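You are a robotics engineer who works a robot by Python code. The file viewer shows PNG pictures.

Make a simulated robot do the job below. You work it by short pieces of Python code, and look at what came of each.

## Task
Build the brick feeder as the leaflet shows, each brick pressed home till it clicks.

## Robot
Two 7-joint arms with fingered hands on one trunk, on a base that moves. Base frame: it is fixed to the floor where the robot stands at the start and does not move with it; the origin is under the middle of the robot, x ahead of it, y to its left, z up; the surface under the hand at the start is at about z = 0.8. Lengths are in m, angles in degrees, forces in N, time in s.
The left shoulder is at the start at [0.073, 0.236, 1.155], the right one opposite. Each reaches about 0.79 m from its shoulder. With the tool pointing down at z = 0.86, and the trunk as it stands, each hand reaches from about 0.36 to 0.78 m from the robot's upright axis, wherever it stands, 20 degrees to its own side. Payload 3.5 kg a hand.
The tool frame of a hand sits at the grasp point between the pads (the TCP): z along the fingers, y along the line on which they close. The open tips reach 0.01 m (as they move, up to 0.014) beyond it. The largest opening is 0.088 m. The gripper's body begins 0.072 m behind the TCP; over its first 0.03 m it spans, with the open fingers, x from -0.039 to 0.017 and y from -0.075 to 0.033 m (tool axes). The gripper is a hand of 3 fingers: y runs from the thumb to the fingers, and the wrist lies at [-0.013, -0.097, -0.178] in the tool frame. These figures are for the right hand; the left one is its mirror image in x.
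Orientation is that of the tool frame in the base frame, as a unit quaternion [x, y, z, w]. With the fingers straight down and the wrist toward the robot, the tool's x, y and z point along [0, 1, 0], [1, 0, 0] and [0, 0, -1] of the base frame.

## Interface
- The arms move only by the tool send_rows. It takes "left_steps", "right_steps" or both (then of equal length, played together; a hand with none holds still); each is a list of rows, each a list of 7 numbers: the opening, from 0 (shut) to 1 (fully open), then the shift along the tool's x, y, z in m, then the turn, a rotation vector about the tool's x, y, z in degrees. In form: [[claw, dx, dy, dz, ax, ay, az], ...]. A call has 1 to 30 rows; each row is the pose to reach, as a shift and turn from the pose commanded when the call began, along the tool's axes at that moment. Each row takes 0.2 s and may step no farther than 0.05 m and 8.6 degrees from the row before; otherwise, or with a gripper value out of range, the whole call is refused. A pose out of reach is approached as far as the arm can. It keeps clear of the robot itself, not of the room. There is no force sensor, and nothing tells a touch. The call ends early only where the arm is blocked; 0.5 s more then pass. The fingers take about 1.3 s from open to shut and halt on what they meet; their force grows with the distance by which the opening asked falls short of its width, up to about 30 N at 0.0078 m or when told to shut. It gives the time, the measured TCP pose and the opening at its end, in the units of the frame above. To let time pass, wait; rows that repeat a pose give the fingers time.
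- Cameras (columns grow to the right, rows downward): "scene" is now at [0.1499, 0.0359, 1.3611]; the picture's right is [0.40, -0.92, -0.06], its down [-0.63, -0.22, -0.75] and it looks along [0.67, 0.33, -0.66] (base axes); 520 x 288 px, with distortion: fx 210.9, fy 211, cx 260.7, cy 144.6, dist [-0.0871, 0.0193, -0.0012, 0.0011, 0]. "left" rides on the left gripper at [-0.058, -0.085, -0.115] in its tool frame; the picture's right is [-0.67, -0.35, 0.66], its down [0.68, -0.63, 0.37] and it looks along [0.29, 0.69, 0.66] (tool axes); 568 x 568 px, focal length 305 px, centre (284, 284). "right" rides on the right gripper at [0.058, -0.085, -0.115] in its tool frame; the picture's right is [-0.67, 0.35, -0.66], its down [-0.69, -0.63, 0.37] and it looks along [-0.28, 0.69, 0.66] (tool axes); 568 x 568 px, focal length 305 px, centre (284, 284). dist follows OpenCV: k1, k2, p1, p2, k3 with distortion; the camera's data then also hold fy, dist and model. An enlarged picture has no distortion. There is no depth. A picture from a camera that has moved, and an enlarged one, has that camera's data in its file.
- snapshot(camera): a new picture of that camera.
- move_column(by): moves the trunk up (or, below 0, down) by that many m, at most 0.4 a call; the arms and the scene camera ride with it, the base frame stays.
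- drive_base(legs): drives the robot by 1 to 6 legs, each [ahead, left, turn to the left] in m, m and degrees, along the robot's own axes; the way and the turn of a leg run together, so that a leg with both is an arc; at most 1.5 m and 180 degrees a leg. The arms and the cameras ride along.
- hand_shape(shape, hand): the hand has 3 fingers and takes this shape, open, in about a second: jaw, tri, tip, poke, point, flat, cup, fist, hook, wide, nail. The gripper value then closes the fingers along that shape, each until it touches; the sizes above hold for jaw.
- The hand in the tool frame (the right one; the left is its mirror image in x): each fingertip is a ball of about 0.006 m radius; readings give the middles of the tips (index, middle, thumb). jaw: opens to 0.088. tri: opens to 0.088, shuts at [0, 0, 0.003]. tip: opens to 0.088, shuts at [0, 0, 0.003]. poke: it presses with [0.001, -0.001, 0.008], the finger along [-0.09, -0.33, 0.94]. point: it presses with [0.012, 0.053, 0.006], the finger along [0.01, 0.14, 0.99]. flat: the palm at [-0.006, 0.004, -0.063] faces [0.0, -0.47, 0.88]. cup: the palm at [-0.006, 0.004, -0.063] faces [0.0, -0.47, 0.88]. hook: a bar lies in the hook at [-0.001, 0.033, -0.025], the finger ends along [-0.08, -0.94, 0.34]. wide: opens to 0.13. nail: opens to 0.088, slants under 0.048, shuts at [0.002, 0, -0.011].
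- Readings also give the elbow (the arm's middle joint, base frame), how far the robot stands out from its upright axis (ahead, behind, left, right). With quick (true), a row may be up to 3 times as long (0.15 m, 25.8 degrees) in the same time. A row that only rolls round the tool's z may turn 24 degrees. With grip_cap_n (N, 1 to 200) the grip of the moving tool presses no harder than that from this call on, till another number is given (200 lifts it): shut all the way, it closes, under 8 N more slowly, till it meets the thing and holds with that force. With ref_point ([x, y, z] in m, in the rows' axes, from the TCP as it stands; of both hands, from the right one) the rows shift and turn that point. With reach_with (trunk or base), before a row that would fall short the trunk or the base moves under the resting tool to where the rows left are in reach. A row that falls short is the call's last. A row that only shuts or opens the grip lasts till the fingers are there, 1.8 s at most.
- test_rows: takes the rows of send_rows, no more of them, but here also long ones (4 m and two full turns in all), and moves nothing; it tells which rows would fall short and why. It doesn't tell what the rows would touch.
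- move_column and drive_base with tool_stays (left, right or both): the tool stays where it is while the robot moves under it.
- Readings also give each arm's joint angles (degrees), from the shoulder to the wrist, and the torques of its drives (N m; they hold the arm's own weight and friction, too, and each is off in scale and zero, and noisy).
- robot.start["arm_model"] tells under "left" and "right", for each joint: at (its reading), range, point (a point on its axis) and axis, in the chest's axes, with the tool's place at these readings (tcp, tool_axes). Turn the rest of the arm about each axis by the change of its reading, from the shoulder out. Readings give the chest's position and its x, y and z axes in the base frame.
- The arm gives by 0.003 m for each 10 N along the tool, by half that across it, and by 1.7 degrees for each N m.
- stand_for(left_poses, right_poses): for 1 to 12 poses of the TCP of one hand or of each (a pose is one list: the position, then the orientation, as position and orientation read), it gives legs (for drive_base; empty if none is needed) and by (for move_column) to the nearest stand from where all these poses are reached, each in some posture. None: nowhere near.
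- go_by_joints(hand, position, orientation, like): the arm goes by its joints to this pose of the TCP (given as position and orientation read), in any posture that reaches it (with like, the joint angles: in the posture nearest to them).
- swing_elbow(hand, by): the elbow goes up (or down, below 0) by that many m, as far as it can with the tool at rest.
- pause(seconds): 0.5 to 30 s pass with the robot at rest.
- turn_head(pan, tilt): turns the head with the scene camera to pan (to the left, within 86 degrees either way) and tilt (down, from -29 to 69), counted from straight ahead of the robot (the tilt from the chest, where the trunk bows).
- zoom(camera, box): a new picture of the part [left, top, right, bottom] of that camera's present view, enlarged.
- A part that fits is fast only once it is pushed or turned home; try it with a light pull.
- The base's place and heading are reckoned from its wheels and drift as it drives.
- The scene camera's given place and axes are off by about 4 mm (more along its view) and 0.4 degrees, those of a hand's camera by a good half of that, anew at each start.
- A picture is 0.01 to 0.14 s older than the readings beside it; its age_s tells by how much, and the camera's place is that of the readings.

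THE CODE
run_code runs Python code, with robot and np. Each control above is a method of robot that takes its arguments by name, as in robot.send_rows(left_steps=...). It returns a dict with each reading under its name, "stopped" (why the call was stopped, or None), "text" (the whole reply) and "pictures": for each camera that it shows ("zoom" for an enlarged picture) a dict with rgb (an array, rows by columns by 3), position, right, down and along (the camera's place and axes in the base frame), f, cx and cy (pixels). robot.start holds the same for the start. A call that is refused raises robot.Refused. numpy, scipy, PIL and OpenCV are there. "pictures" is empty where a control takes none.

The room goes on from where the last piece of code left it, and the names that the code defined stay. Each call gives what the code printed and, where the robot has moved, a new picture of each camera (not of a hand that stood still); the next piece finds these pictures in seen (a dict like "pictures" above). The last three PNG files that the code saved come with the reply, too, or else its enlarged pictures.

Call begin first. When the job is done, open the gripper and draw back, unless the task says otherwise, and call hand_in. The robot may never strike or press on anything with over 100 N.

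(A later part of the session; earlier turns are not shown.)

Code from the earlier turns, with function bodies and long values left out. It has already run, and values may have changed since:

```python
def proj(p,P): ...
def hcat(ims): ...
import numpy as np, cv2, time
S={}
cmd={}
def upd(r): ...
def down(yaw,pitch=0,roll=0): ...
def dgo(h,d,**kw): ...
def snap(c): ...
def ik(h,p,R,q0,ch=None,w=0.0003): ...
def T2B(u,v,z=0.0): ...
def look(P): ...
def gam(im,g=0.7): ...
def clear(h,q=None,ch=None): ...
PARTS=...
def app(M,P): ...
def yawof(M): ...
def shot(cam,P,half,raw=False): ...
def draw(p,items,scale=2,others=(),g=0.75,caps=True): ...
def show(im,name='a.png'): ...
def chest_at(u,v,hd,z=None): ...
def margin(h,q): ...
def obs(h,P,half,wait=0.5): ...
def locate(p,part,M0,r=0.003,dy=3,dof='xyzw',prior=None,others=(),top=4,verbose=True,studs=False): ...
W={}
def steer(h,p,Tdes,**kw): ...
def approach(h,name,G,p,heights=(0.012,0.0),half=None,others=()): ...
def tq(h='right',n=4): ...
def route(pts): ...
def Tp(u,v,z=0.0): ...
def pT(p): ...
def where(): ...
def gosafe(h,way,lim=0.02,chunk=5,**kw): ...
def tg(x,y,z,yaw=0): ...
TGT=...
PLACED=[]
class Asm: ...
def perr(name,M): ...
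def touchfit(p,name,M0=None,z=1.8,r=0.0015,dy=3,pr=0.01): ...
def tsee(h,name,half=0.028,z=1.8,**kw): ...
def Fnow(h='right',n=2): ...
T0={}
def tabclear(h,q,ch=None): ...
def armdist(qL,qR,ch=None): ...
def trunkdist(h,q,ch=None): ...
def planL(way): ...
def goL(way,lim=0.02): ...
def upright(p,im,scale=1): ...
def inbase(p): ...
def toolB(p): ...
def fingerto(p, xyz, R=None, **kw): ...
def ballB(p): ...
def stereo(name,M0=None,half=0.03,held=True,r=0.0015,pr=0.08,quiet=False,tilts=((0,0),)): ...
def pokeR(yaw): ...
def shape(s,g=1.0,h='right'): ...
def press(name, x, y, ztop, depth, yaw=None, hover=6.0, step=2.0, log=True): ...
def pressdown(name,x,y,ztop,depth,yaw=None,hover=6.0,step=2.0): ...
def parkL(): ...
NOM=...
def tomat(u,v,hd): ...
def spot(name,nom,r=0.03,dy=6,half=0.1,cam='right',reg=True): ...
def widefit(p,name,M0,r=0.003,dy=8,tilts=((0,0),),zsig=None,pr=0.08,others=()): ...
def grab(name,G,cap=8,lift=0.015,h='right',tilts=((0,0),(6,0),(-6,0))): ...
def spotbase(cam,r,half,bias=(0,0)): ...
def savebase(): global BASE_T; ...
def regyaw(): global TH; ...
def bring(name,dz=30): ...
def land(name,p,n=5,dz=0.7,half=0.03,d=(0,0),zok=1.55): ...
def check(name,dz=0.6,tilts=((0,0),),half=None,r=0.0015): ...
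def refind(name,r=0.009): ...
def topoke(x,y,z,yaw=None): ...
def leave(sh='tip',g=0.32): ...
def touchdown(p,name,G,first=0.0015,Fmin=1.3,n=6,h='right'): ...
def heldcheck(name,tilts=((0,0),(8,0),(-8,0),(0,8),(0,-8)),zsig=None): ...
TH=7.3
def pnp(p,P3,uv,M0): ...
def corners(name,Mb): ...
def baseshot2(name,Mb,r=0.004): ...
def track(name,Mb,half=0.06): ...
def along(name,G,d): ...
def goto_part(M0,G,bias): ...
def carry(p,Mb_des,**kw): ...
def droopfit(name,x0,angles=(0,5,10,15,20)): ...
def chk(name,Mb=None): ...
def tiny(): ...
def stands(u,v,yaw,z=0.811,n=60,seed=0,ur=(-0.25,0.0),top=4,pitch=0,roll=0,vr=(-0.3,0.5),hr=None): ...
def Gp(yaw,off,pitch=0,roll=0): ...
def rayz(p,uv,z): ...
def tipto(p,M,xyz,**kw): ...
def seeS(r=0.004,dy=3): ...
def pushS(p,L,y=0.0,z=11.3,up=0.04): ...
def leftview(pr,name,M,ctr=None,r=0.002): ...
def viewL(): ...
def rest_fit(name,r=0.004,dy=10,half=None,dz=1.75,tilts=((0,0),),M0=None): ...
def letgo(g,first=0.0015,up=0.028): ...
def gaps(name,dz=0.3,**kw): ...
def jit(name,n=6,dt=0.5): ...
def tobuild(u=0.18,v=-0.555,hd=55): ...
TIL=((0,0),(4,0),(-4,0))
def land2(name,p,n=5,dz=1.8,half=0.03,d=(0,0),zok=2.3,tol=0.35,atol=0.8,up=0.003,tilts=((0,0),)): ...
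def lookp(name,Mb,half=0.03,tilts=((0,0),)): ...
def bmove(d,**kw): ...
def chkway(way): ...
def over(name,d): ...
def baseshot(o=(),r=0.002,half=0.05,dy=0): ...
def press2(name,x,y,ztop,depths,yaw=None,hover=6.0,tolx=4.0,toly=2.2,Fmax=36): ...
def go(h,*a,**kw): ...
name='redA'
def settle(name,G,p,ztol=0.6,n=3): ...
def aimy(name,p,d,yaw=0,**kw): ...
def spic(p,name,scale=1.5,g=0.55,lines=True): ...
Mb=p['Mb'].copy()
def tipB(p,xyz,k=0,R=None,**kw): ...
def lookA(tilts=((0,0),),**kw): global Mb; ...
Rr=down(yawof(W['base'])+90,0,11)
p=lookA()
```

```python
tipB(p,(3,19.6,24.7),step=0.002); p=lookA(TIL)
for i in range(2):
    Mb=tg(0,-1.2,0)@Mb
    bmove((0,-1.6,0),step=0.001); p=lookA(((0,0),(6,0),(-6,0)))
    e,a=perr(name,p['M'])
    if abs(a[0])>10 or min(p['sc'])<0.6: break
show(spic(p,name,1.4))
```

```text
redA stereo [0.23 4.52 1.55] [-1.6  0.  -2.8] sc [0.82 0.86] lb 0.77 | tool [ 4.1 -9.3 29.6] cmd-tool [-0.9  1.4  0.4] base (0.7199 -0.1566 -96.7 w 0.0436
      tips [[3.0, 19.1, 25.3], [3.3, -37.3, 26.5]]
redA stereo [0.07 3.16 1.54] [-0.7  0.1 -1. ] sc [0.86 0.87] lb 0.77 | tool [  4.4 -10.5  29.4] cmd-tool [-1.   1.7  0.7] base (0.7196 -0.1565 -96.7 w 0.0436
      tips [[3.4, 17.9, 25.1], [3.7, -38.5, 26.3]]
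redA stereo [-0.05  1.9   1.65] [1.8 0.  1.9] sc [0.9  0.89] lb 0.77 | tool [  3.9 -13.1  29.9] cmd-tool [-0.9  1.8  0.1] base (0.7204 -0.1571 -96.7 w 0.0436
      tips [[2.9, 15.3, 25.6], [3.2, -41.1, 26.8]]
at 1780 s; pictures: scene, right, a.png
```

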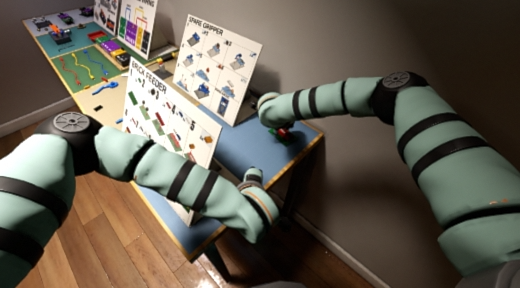

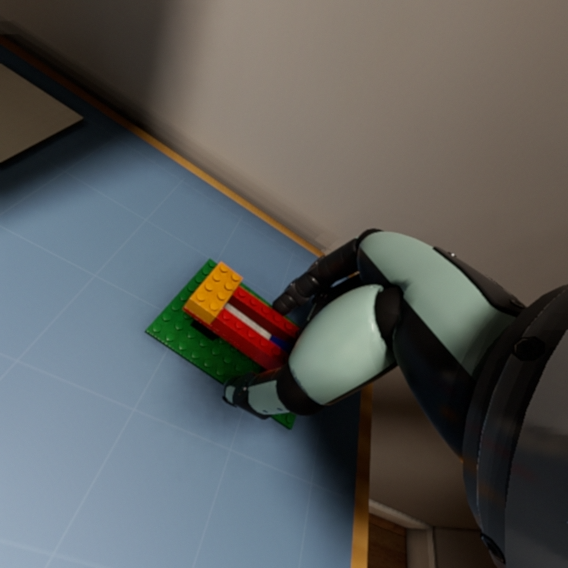

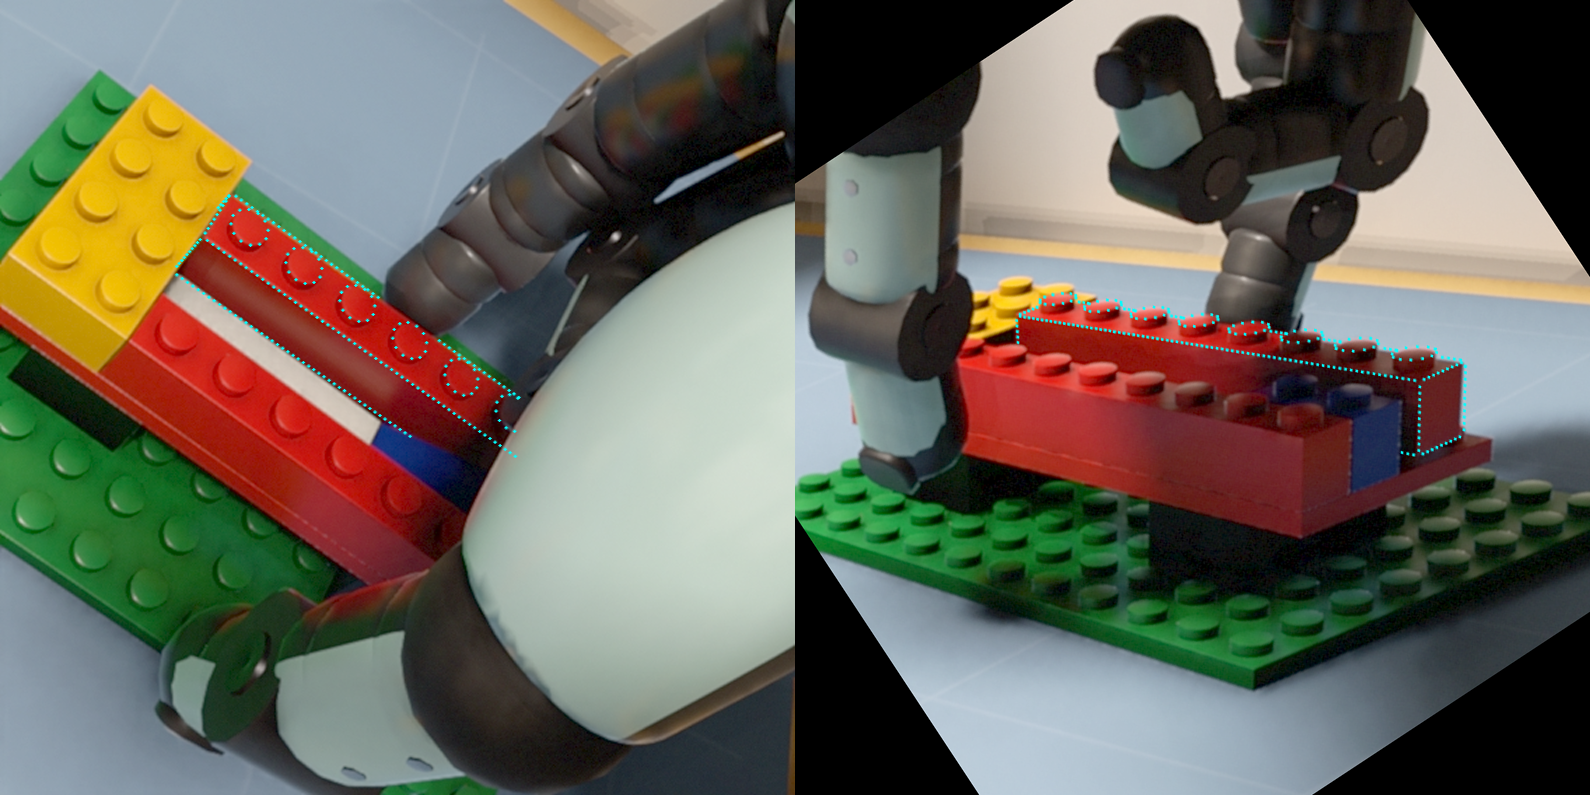

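```python
bmove((0,3.5,0),step=0.002); bmove((17,0,-0.6),step=0.006); p=lookA()
tipB(p,(20,15.3,24.8),step=0.0015); Mb=tg(0,-0.6,0)@Mb; p=lookA(((0,0),(6,0),(-6,0)))
bmove((0,-1.6,0),step=0.001); Mb=tg(0,0.3,1.5)@TGT[name]; p=lookA(((0,0),(6,0),(-6,0)))
show(spic(p,name,1.4))
```

```text
redA stereo [-0.23  2.02  1.61] [2.4 0.1 2. ] sc [0.87 0.9 ] lb 0.80 | tool [20.4 -9.2 28.9] cmd-tool [-0.5  1.5  0. ] base (0.7196 -0.1573 -96.8 w 0.0436
      tips [[19.4, 19.2, 24.7], [19.7, -37.2, 25.8]]
redA stereo [-0.07  0.57  1.37] [-0.4  0.1 -0. ] sc [0.91 0.91] lb 0.80 | tool [ 22.5 -13.1  29.4] cmd-tool [-0.2  2.2  0.2] base (0.7194 -0.1564 -96.7 w 0.0436
      tips [[21.5, 15.3, 25.1], [21.7, -41.1, 26.4]]
redA stereo [-0.07  0.59  1.37] [-0.3  0.1 -0. ] sc [0.91 0.9 ] lb 0.79 | tool [ 22.2 -14.1  29.8] cmd-tool [-1.3  1.2  0. ] base (0.7200 -0.1558 -96.8 w 0.0438
      tips [[21.1, 14.3, 25.5], [21.5, -42.1, 26.8]]
at 1784 s; pictures: scene, right, a.png
```

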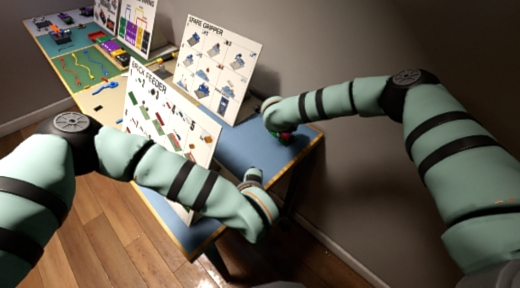

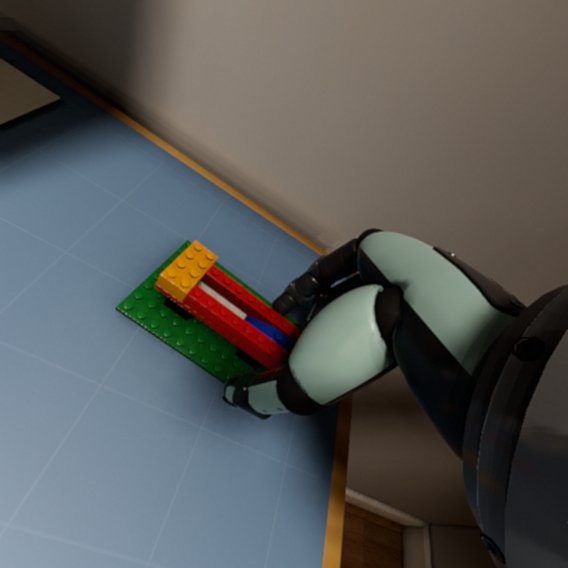

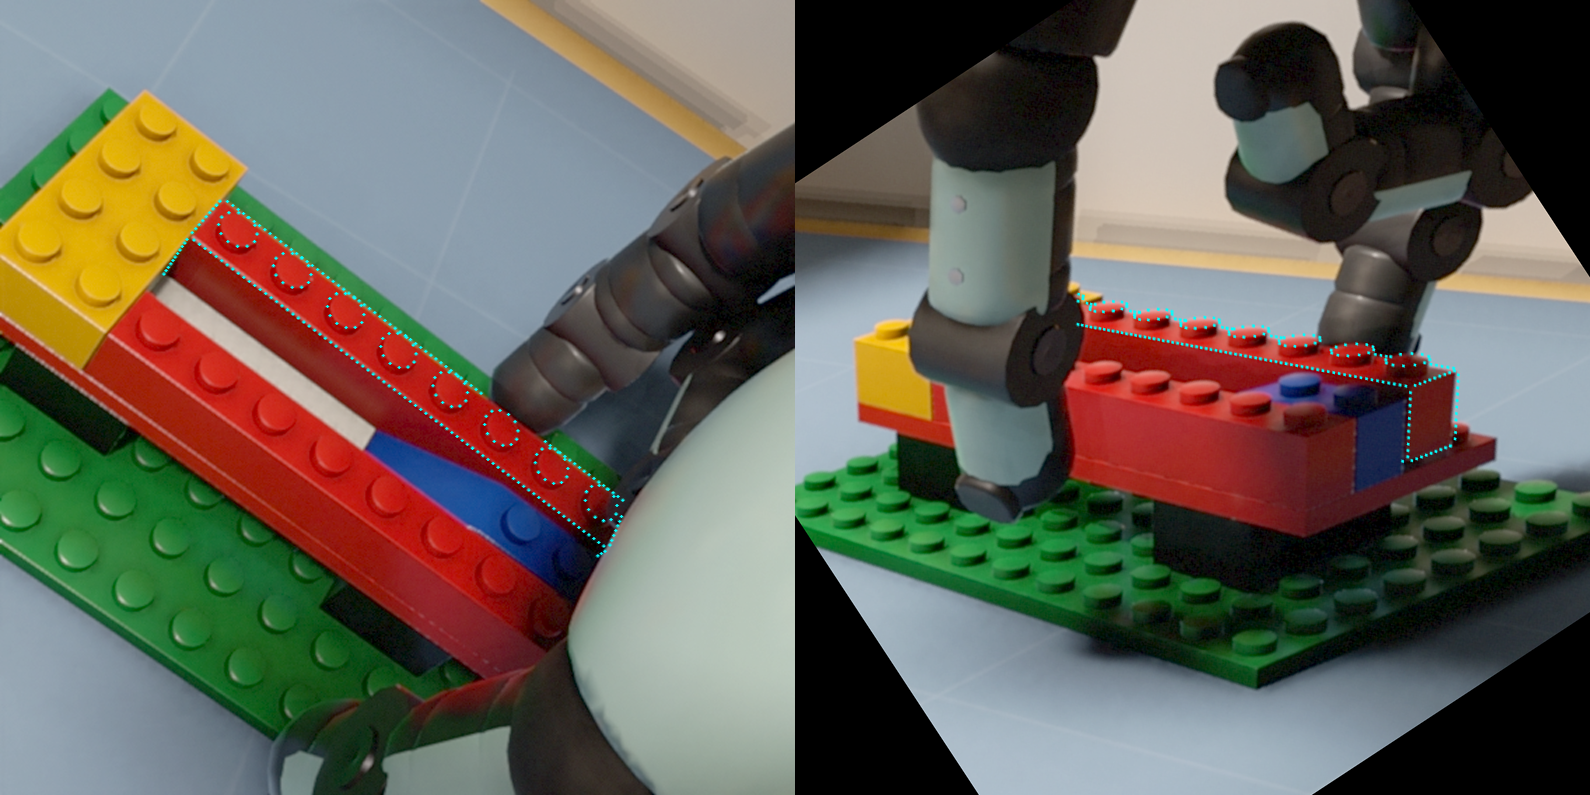

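```python
bmove((0,-1.6,0),step=0.001); p=lookA(((0,0),(4,0),(-4,0)))
bmove((0,4,0),step=0.002); dgo('right',[0,0,0.03],step=0.01)
p=gaps(name,dz=1.3,tilts=TIL); show(spic(p,name,1.4))
```

```text
redA stereo [-0.12  0.6   1.39] [-0.2  0.1  0. ] sc [0.89 0.91] lb 0.80 | tool [ 21.8 -14.   29.5] cmd-tool [-0.2  1.4  0.1] base (0.7175 -0.1565 -97.7 w 0.0438
      tips [[20.2, 14.3, 25.2], [21.5, -42.0, 26.5]]
redA stereo [0.05 0.86 1.27] [-0.3 -0.1 -0.7] sc [0.93 0.92] lb 0.82 | tool [ 22.5 -10.5  59.1] cmd-tool [-0.4  0.8  0.6] base (0.7182 -0.1552 -97.7 w 0.0438
   gaps [1.2 1.4 1.2 1.3] at [[-24, 1], [40, 1], [-24, 9], [40, 8]]
at 1789 s; pictures: scene, right, a.png
```

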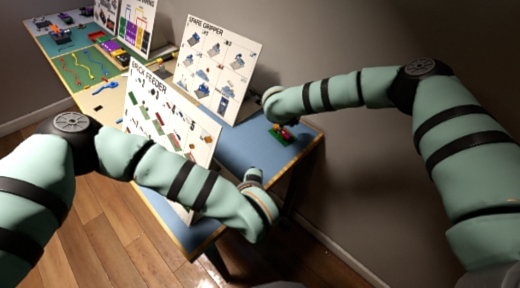

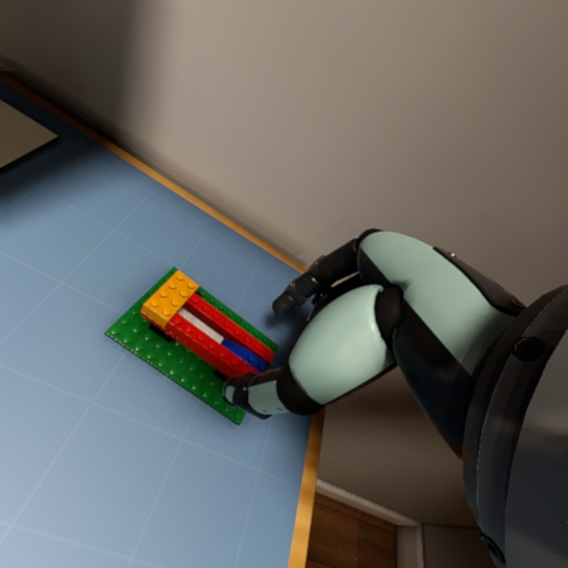

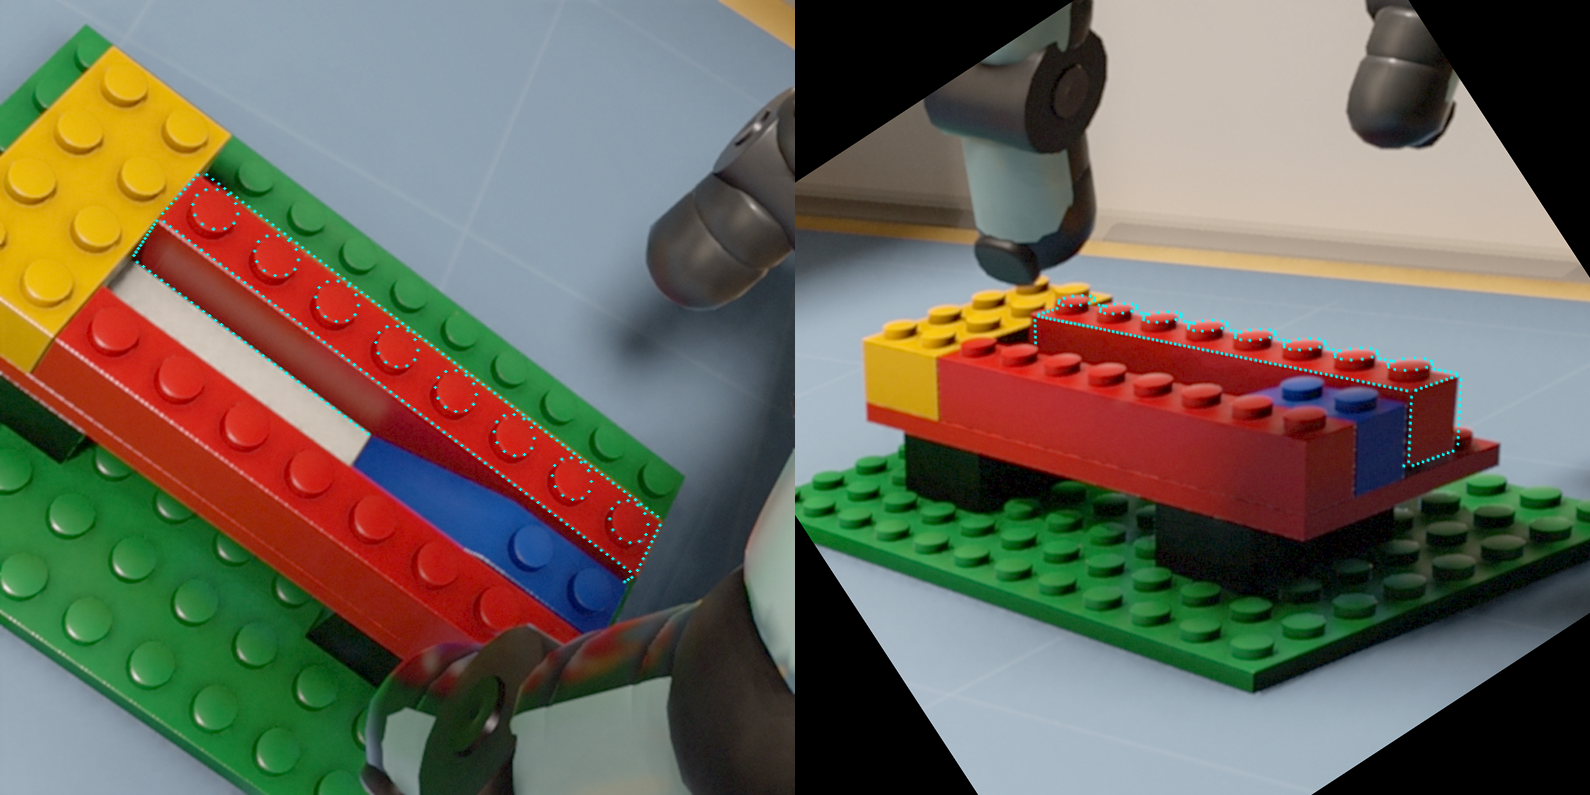

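```python
ok=topoke(8,4,56)
p=gaps(name,dz=1.4,tilts=TIL); 
a=shot('right',app(W['base'],np.array([0.03,0,0.022])),0.02)
show(hcat([spic(p,name,1.0),gam(a['rgb'],0.6)]))
```

```text
plan q [  80.   62. -100.   82.   -3.   -5.  110.] err 0.0 {'BF': (0.121, 'wrist'), 'wall': (0.027, 'wrist'), 'SG': (0.141, 'palm')}
arrived q [79.5, 62.4, -100.0, 82.8, -3.4, -5.4, 110.2] {'BF': (0.142, 'wrist'), 'wall': (0.026, 'wrist'), 'SG': (0.145, 'palm')}
redA stereo [-0.14  0.06  1.23] [-3.1  0.2  0. ] sc [0.93 0.96] lb 0.86 | tool [ 8.6  5.7 55.7] cmd-tool [-1.8  2.2  0.7] base (0.7182 -0.1567 -97.6 w 0.0001
   gaps [1.5 1.4 1.1 0.9] at [[-24, 0], [40, 0], [-24, 8], [40, 8]]
at 1796 s; pictures: scene, right, a.png
```

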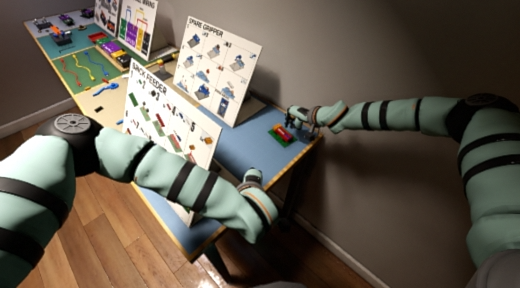

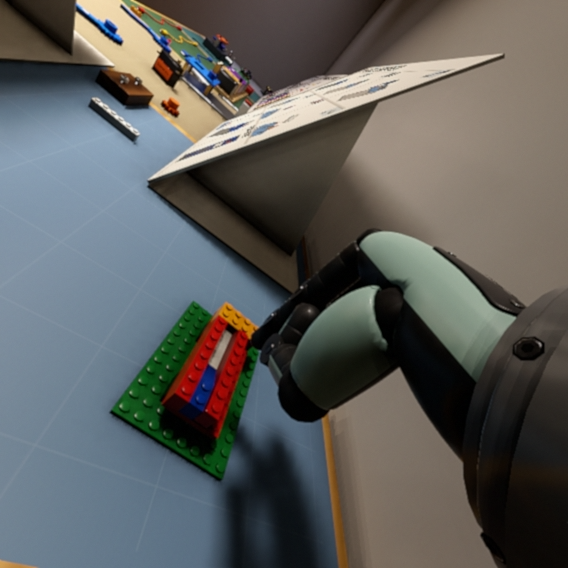

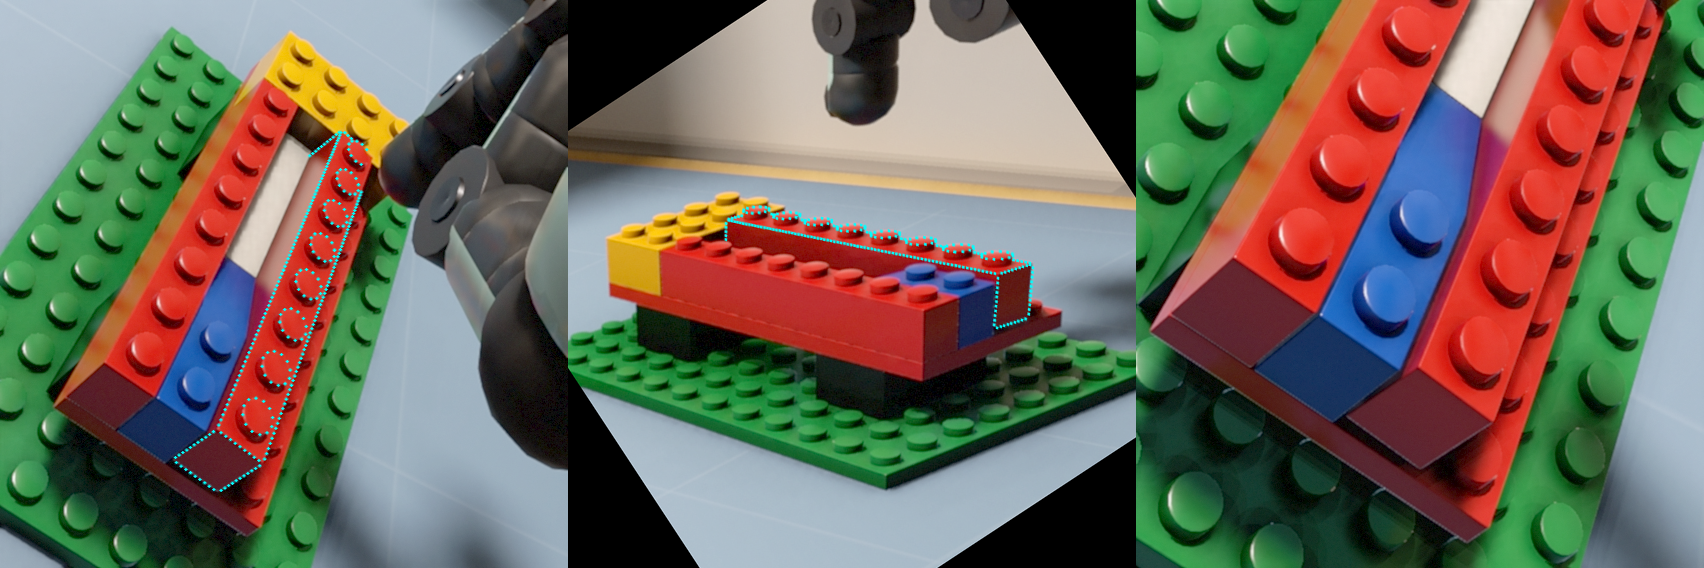

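```python
press2(name,9,3.8,28.4,(4,7))
dgo('right',[0,0,0.012])
p=gaps(name,dz=1.0,tilts=TIL); show(spic(p,name,1.2))
```

```text
press (9, 3.8) d 4 F [ 0.9  2.3 -8.2] ball [ 9.   3.6 32. ] nom [10.3  2.7 33.2] base (0.7187 -0.1570 sb 0.83
  press (9, 3.8) d 7 F [  0.   -1.3 -11.1] ball [ 9.1  3.4 31.9] nom [10.4  2.5 33.1] base (0.7187 -0.1571 sb 0.83
redA stereo [-0.19  0.08  0.99] [-0.3  0.  -0. ] sc [0.9  0.96] lb 0.87 | tool [ 9.   4.1 52.1] cmd-tool [-0.9  3.3  1.9] base (0.7189 -0.1597 -97.7 w 0.0001
   gaps [1.  1.  1.  0.9] at [[-24, 0], [40, 0], [-24, 8], [40, 8]]
at 1805 s; pictures: scene, right, a.png
```

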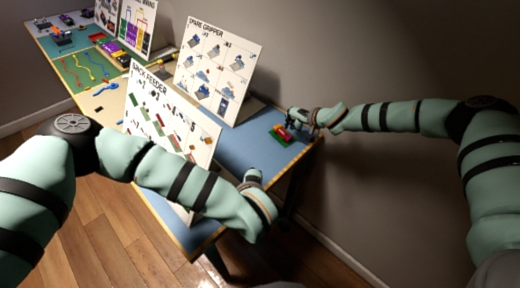

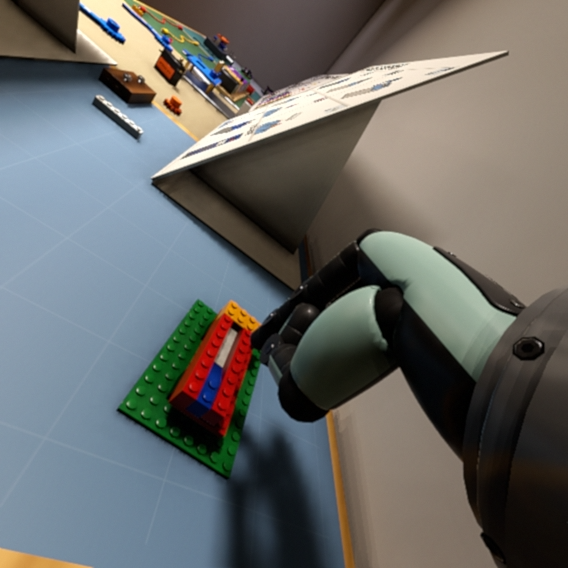

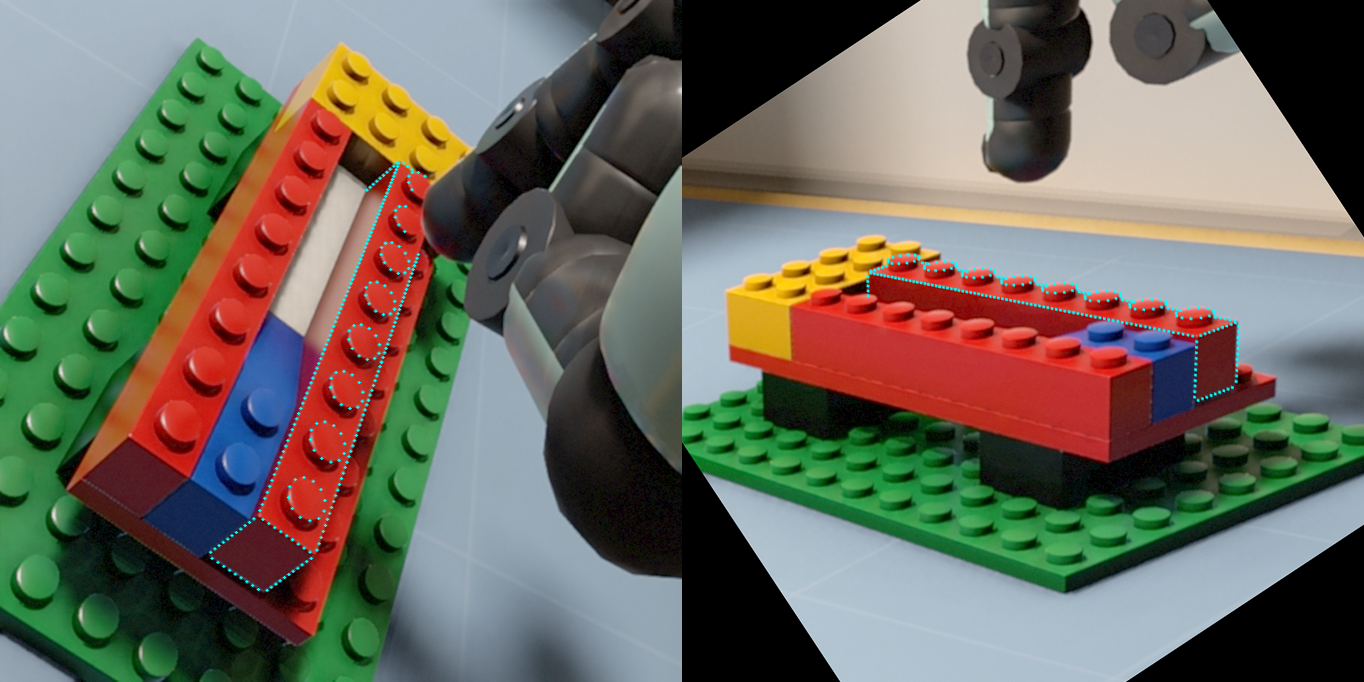

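```python
press2(name,8.5,4.3,28.0,(7,11,15))
dgo('right',[0,0,0.012]); p=gaps(name,dz=0.2,tilts=((0,0),(0,1.5),(0,-1.5)))
if abs(perr(name,p['M'])[0][2])<0.7:
    press2(name,25,4.3,27.2,(7,13))
    press2(name,-14.5,4.3,27.2,(7,13))
    dgo('right',[0,0,0.012]); p=gaps(name,dz=0.0)
show(spic(p,name,1.3,lines=False))
```

```text
press (8.5, 4.3) d 7 F [ 1.4 -0.5 -9.9] ball [ 8.2  3.6 32.1] nom [ 8.6  3.7 33.3] base (0.7199 -0.1589 sb 0.84
right at [ 0.6686 -0.0892  0.8351] err mm [ 0.2 -2.2  8.6] deg [ 0.32  0.1  -0.04] w 0.0001 elbow [0.6816, -0.4796, 1.1291]
  press (8.5, 4.3) d 11 F [  1.6   1.2 -17.2] ball [ 7.3  4.  32.3] nom [ 9.   3.7 32.8] base (0.7187 -0.1585 sb 0.84
right at [ 0.6683 -0.0897  0.836 ] err mm [-0.1 -2.7 13.5] deg [ 0.66  0.09 -0.05] w 0.0001 elbow [0.6838, -0.4798, 1.1232]
  press (8.5, 4.3) d 15 F [  0.5   2.1 -25.7] ball [ 7.5  3.8 31.6] nom [ 9.1  3.4 32.1] base (0.7188 -0.1582 sb 0.83
redA stereo [-0.13  0.03  0.26] [-0.5 -0.7 -0. ] sc [0.92 0.96] lb 0.87 | tool [11.7  6.4 54.4] cmd-tool [-2.   3.6  0.5] base (0.7197 -0.1572 -97.6 w 0.0001
   gaps [-0.1  0.7 -0.2  0.6] at [[-24, 0], [40, 0], [-24, 8], [40, 8]]
  press (25, 4.3) d 7 F [  1.4   0.9 -12.2] ball [24.   4.8 31.9] nom [24.5  4.7 32.2] base (0.7198 -0.1565 sb 0.86
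right at [ 0.6696 -0.1019  0.8344] err mm [ 0.9 -1.2 11.1] deg [ 0.57  0.26 -0.35] w 0.0001 elbow [0.6851, -0.4923, 1.1262]
  press (25, 4.3) d 13 F [  0.3   0.3 -22. ] ball [24.7  4.9 30.6] nom [24.   4.8 31.1] base (0.7197 -0.1553 sb 0.85
  press (-14.5, 4.3) d 7 F [ 0.1  0.3 -9.3] ball [-14.3   5.2  31.1] nom [-15.1   4.6  31.1] base (0.7197 -0.1560 sb 0.84
right at [ 0.6711 -0.0634  0.8333] err mm [ 0.9 -1.9  9.7] deg [ 0.62  0.23 -0.09] w 0.0001 elbow [0.6706, -0.4559, 1.1209]
  press (-14.5, 4.3) d 13 F [  1.1   1.  -21.5] ball [-14.8   4.1  30.7] nom [-14.2   4.2  30.9] base (0.7205 -0.1552 sb 0.83
redA stereo [-0.2  -0.05 -0.14] [-0.7  0.1 -0.1] sc [0.91 0.94] lb 0.86 | tool [-10.5   5.9  54.1] cmd-tool [-1.8  1.8 -0.3] base (0.7212 -0.1521 -97.6 w 0.0001
   gaps [ 0.  -0.2 -0.1 -0.3] at [[-24, 0], [40, 0], [-24, 8], [40, 8]]
at 1836 s; pictures: scene, right, a.png
```

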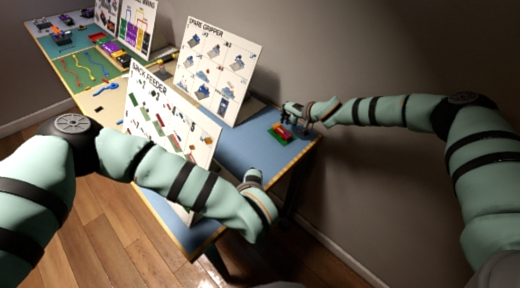

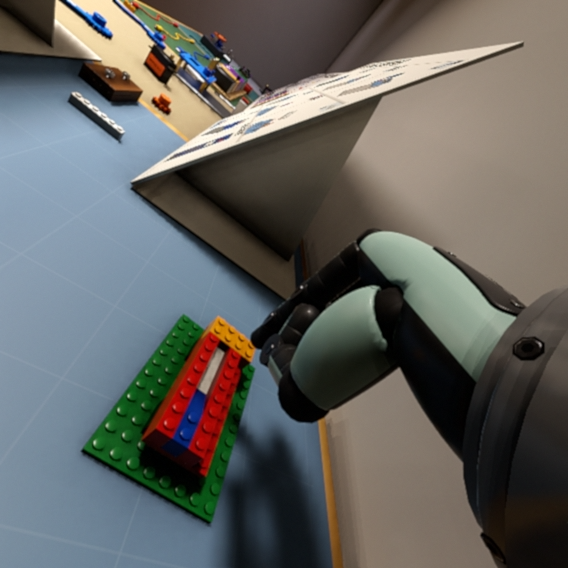

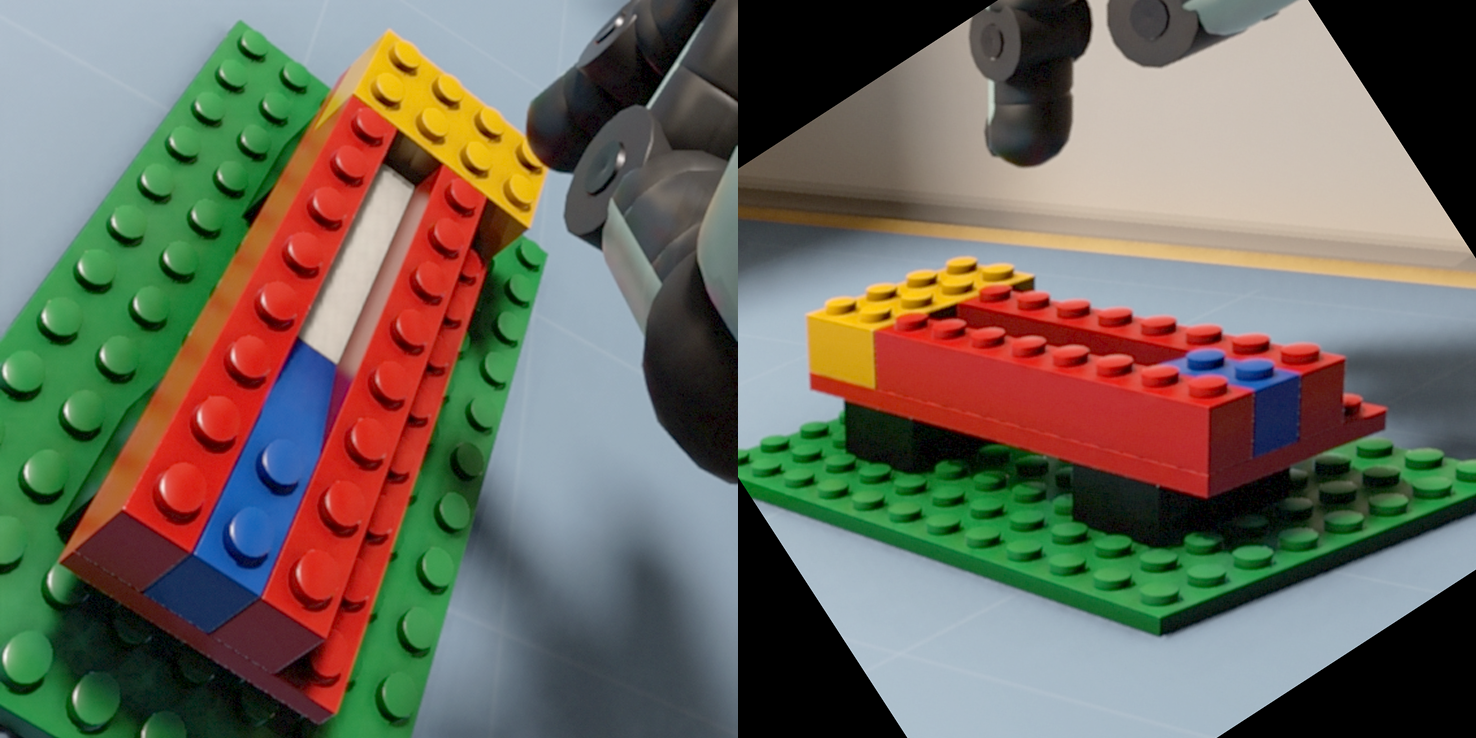

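```python
PLACED.append('redA'); ASM=Asm(); savebase()
ok=leave('tip',0.2); print(ok)
name='wh16'; p=spot(name,NOM['wh16'],r=0.025,dy=10,half=0.08,reg=False); show(draw(p,[(PARTS[name],W[name])],1.2))
print({k:v for k,v in S.items() if 'stand' in k or 'out' in k})
for st in [(0.185,-0.565,56),(0.25,-0.565,65),(0.30,-0.565,72),(0.33,-0.565,80)]:
    ch=chest_at(*st); G=Gp(90,(0,0,0.0108),-3,0); Td=W[name]@G
    q,e=ik('right',Td[:3,3],Td[:3,:3],[100,30,-120,60,90,-40,60],ch); print(st,np.round(q),round(e,3),round(margin('right',q)),clear('right',q,ch))
```

```text
BASE_T [  0.7212  -0.1521 -97.5506]
plan q [ 129.   43. -147.   94.   82.  -21.   92.] err 0.0 {'SG': (0.113, 'palm'), 'wall': (0.021, 'wrist'), 'BF': (0.125, 'cam')}
arrived q [130.2, 44.2, -147.1, 96.6, 78.5, -21.2, 95.8] {'SG': (0.118, 'palm'), 'wall': (0.043, 'wrist'), 'BF': (0.123, 'cam')}
ikerr 0.000 leaf 0.092 table 0.097 arm 0.052 trunk 0.002 margin 10 [ 82. 112. -33. 125. 141. -94.  60.]
left arrived [68.6, 113.1, -20.3, 125.1, 141.4, -92.4, 58.8] [0.15  0.382 0.358]
plan q [ 149.   55. -142.  102.  115.  -43.   74.] err 0.0 {'BF': (0.127, 'cam'), 'SG': (0.139, 'palm'), 'wall': (0.12, 'palm')}
arrived q [140.2, 63.4, -125.5, 103.2, 108.9, -56.9, 80.9] {'wall': (0.136, 'palm')}
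plan q [ 157.   58. -128.  117.  118.  -67.  106.] err 0.0 {'wall': (0.143, 'palm'), 'BF': (0.147, 'thumb')}
True
wh16 T(0.5448 0.0636 0.8000) yawT 0.40 pitch 0.00 roll 0.00 {'n': 261, 'inl': 225, 'rms': 0.55, 'sig': array([0.09, 0.08, 0.3 ])} [0.91, 0.91, 0.82, 0.72, 0.91]
{'stands out': [0.497, 0.259, 0.59, 0.428], "right joints allow a turn about the tool's z of": [70.0, -120.0], "left joints allow a turn about the tool's z of": [40.0, -60.0], 'right hand out of reach, approached as far as the arm can': 'row 1 (row 1: the arm is stretched; short by 0.008 m and 1.0 degrees)'}
(0.185, -0.565, 56) [ 83.  -1. -92.  11. 107. -19.  -1.] 0.332 9 {'BF': (0.051, 'fore'), 'SG': (0.054, 'thumb')}
(0.25, -0.565, 65) [ 84.   3. -98.  11. 118. -33.   6.] 0.024 9 {'BF': (0.066, 'fore'), 'SG': (0.046, 'thumb')}
(0.3, -0.565, 72) [  91.   19. -114.   46.   90.  -26.   54.] 0.0 33 {'BF': (0.085, 'wrist'), 'SG': (0.046, 'thumb')}
(0.33, -0.565, 80) [  92.   31. -113.   63.   68.  -32.   82.] 0.0 34 {'BF': (0.085, 'wrist'), 'SG': (0.046, 'thumb'), 'wall': (0.104, 'upper')}
at 1859 s; pictures: scene, right, left, a.png
```

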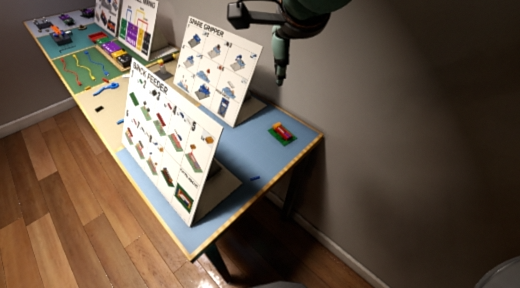

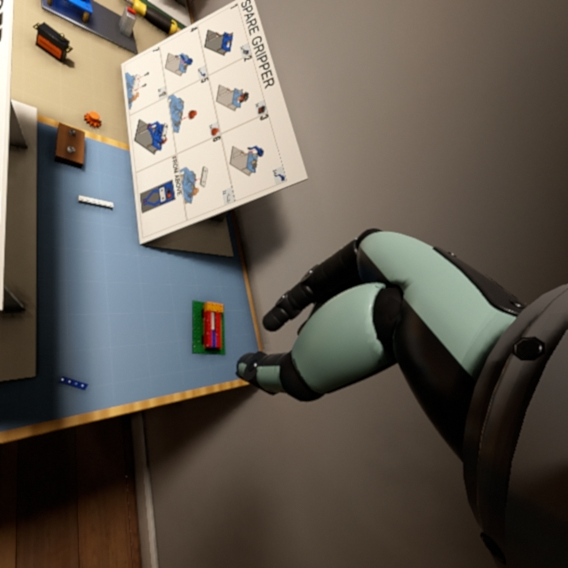

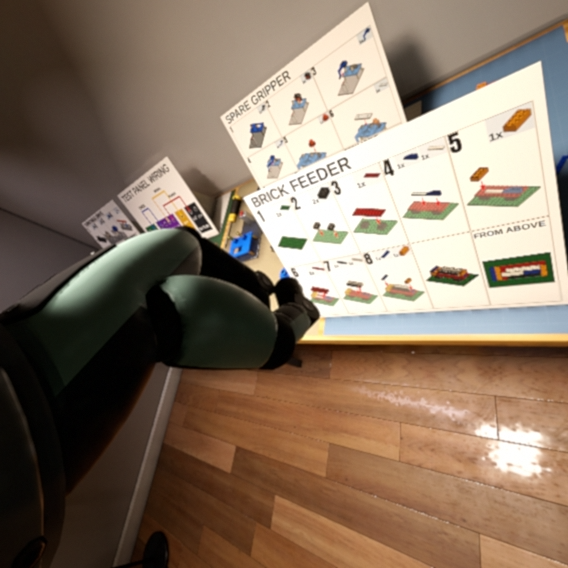

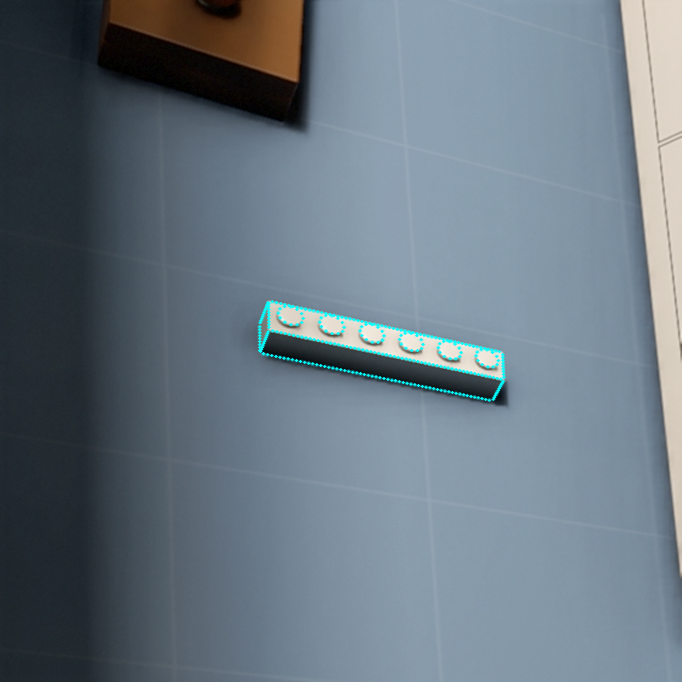

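```python
upd(robot.turn_head(pan=-60,tilt=66)); s=snap('scene'); a=gam(s['rgb'],0.6)
def ring(s,im,st,r=0.3):
    im=np.ascontiguousarray(im); P=np.array([Tp(st[0]+r*np.cos(t),st[1]+r*np.sin(t),0.0) for t in np.linspace(0,6.28,80)])
    P=P[(P-s['position'])@s['along']>0.1]
    for u,v in proj(s,P):
        if 0<u<520 and 0<v<288: cv2.circle(im,(int(u),int(v)),1,(0,255,255),-1)
    return im
a=ring(s,a,(0.31,-0.565))
upd(robot.turn_head(pan=0,tilt=68)); s=snap('scene'); b=ring(s,gam(s['rgb'],0.6),(0.31,-0.565))
show(cv2.resize(hcat([a,b]),None,fx=1.6,fy=1.6))
```

```text
at 1862 s; pictures: scene, a.png
```

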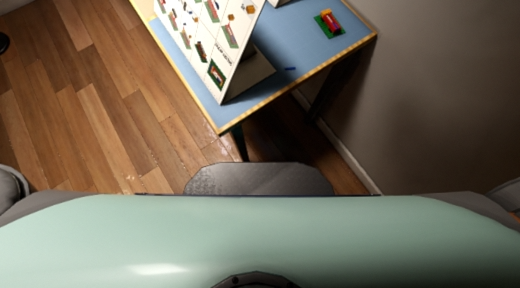

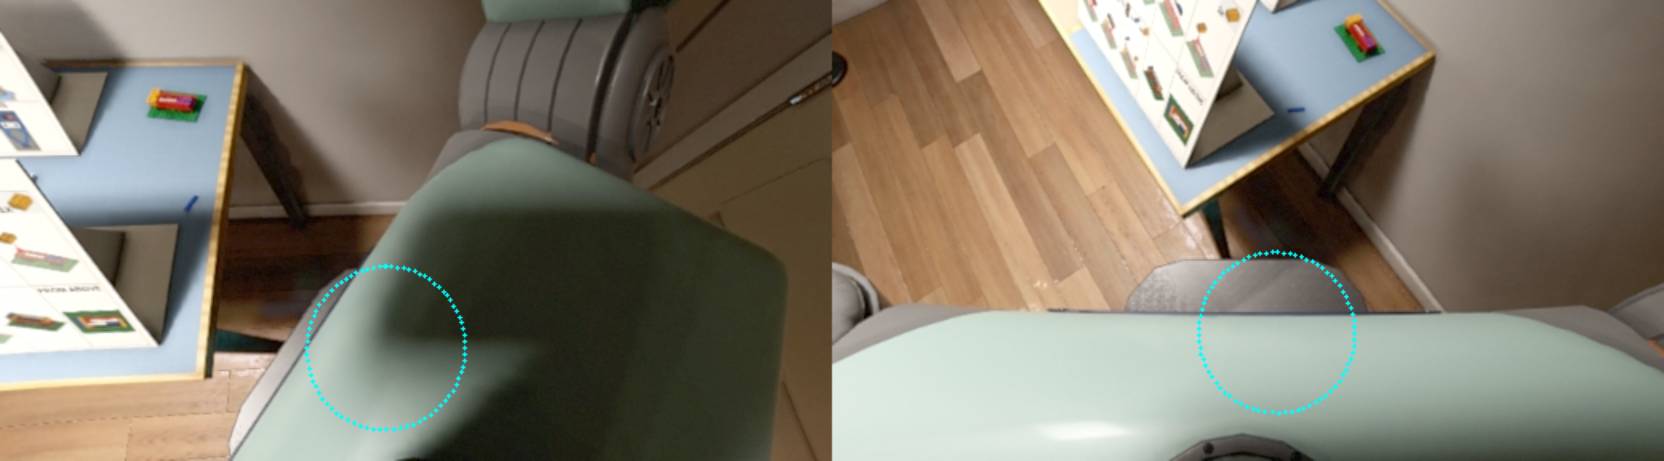

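```python
look(Tp(0.56,0.0,0.8))
route([(0.31,-0.572,75)]); print(where())
p=spot(name,(0.5448,0.0636,0.4),r=0.02,dy=5,half=0.08,reg=True)
G=Gp(90,(0,0,0.0108),-3,8); Td=W[name]@G
way=[(Tp(0.56,-0.08,1.02),Td[:3,:3]),(Td[:3,3]+T2B(0,-0.03,0.08),None),(Td[:3,3]+[0,0,0.035],None)]
chkway(way+[(Td[:3,3],None)]); tiny()
```

```text
base T [ 0.2403 -0.5513] 75.1 None
(array([ 0.3043, -0.5749]), np.float64(75.1))
wh16 T(0.5397 0.0627 0.8000) yawT 0.79 pitch 0.00 roll 0.00 {'n': 261, 'inl': 236, 'rms': 0.5, 'sig': array([0.09, 0.07, 0.27])} [0.9, 0.82, 0.9, 0.9, 0.71]
OFF [-0.0691  0.0228  0.    ]
armdist 0.299 margin 26 [  87.   25. -106.   48.   94.  -24.   46.]
plan q [  87.   25. -106.   48.   94.  -24.   46.] err 0.0 {'BF': (0.06, 'cam'), 'wall': (0.01, 'upper'), 'SG': (0.04, 'flange')}
at 1867 s; pictures: scene, right, left, t.png
```

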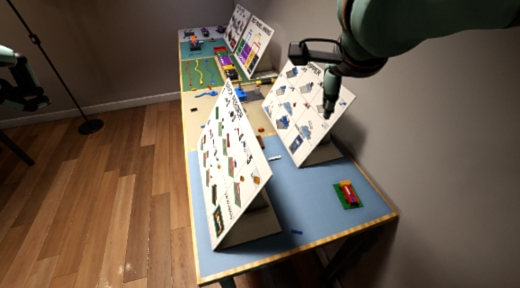

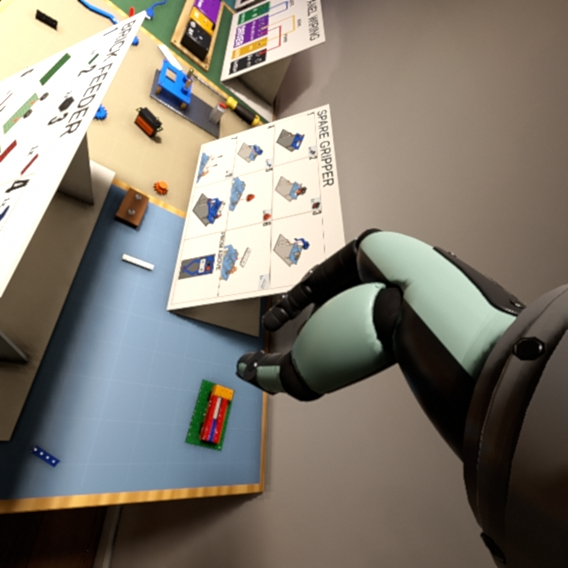

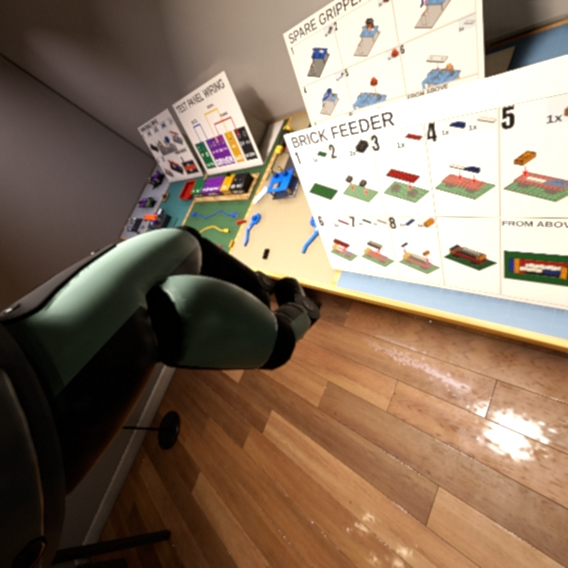

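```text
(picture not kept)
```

```python
print(clear('right'),pT(np.array(S['right_elbow'])),pT(cmd['right'][0]))
for w0 in [Tp(0.55,0.04,1.12),Tp(0.54,0.06,1.10),Tp(0.53,0.02,1.10)]:
    way=[(w0,down(TH+70,0,0)),(Td[:3,3]+T2B(0,-0.0,0.12),Td[:3,:3]),(Td[:3,3]+[0,0,0.035],None)]
    chkway(way+[(Td[:3,3],None)])
tiny()
```

```text
{'BF': (0.146, 'thumb'), 'wall': (0.06, 'upper')} [ 0.7116 -0.4563  1.4175] [ 0.5497 -0.1594  1.1613]
armdist 0.278 margin 24 [  87.   25. -106.   48.   94.  -24.   46.]
plan q [  87.   25. -106.   48.   94.  -24.   46.] err 0.0 {'BF': (0.051, 'cam'), 'wall': (0.068, 'upper'), 'SG': (0.04, 'flange')}
armdist 0.272 margin 25 [  87.   25. -106.   48.   94.  -24.   46.]
plan q [  87.   25. -106.   48.   94.  -24.   46.] err 0.0 {'BF': (0.047, 'cam'), 'wall': (0.07, 'upper'), 'SG': (0.04, 'flange')}
armdist 0.263 margin 25 [  87.   25. -105.   48.   94.  -24.   46.]
plan q [  87.   25. -105.   48.   94.  -24.   46.] err 0.0 {'BF': (0.046, 'cam'), 'wall': (0.071, 'upper'), 'SG': (0.04, 'flange')}
at 1867 s; pictures: t.png
```

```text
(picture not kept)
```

```python
way=[(Tp(0.55,0.04,1.12),down(TH+70,0,0)),(Td[:3,3]+T2B(0,-0.0,0.12),Td[:3,:3]),(Td[:3,3]+[0,0,0.035],None)]
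if gosafe('right',way):
    p=obs('right',W[name][:3,3],0.04); W[name]=locate(p,PARTS[name],W[name],r=0.006,dy=3,top=3)
    p=approach('right',name,G,p,heights=(0.012,0.0)); p=settle(name,G,p); show(draw(p,[(PARTS[name],W[name])],1.0))
```

```text
plan q [  91.   29. -107.   54.   94.  -26.   51.] err 0.0 {'BF': (0.051, 'cam'), 'wall': (0.068, 'upper'), 'SG': (0.057, 'flange')}
arrived q [92.1, 30.5, -106.1, 57.5, 89.7, -27.1, 54.8] {'BF': (0.056, 'cam'), 'wall': (0.087, 'upper'), 'SG': (0.059, 'flange')}
wh16 T(0.5464 0.0615 0.8000) yawT 1.00 pitch 0.00 roll 0.00 {'n': 172, 'inl': 151, 'rms': 0.63, 'sig': array([0.07, 0.22, 0.37, 0.22])} [0.83, 0.83, 0.83]
wh16 T(0.5464 0.0624 0.8001) yawT 1.07 pitch 0.00 roll 0.00 {'n': 141, 'inl': 121, 'rms': 0.5, 'sig': array([0.06, 0.27, 0.37, 0.3 ])} [0.86, 0.86, 0.86]
  dz 0.012 err mm [-0.59 -0.66 12.16] deg [-0.01 -0.12 -0.01] {'BF': (0.1, 'cam'), 'SG': (0.046, 'flange'), 'wall': (0.107, 'upper')}
wh16 T(0.5463 0.0618 0.8002) yawT 0.90 pitch 0.00 roll 0.00 {'n': 161, 'inl': 150, 'rms': 0.54, 'sig': array([0.06, 0.28, 0.36, 0.23])} [0.88, 0.88, 0.88]
  dz 0.0 err mm [ 0.28  0.41 -0.32] deg [-0.03 -0.16  0.08] {'BF': (0.107, 'cam'), 'SG': (0.039, 'flange'), 'wall': (0.112, 'upper')}
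tips [[0.4, 16.0, 8.6], [0.4, -14.0, 7.1]]
at 1878 s; pictures: scene, right, a.png
```

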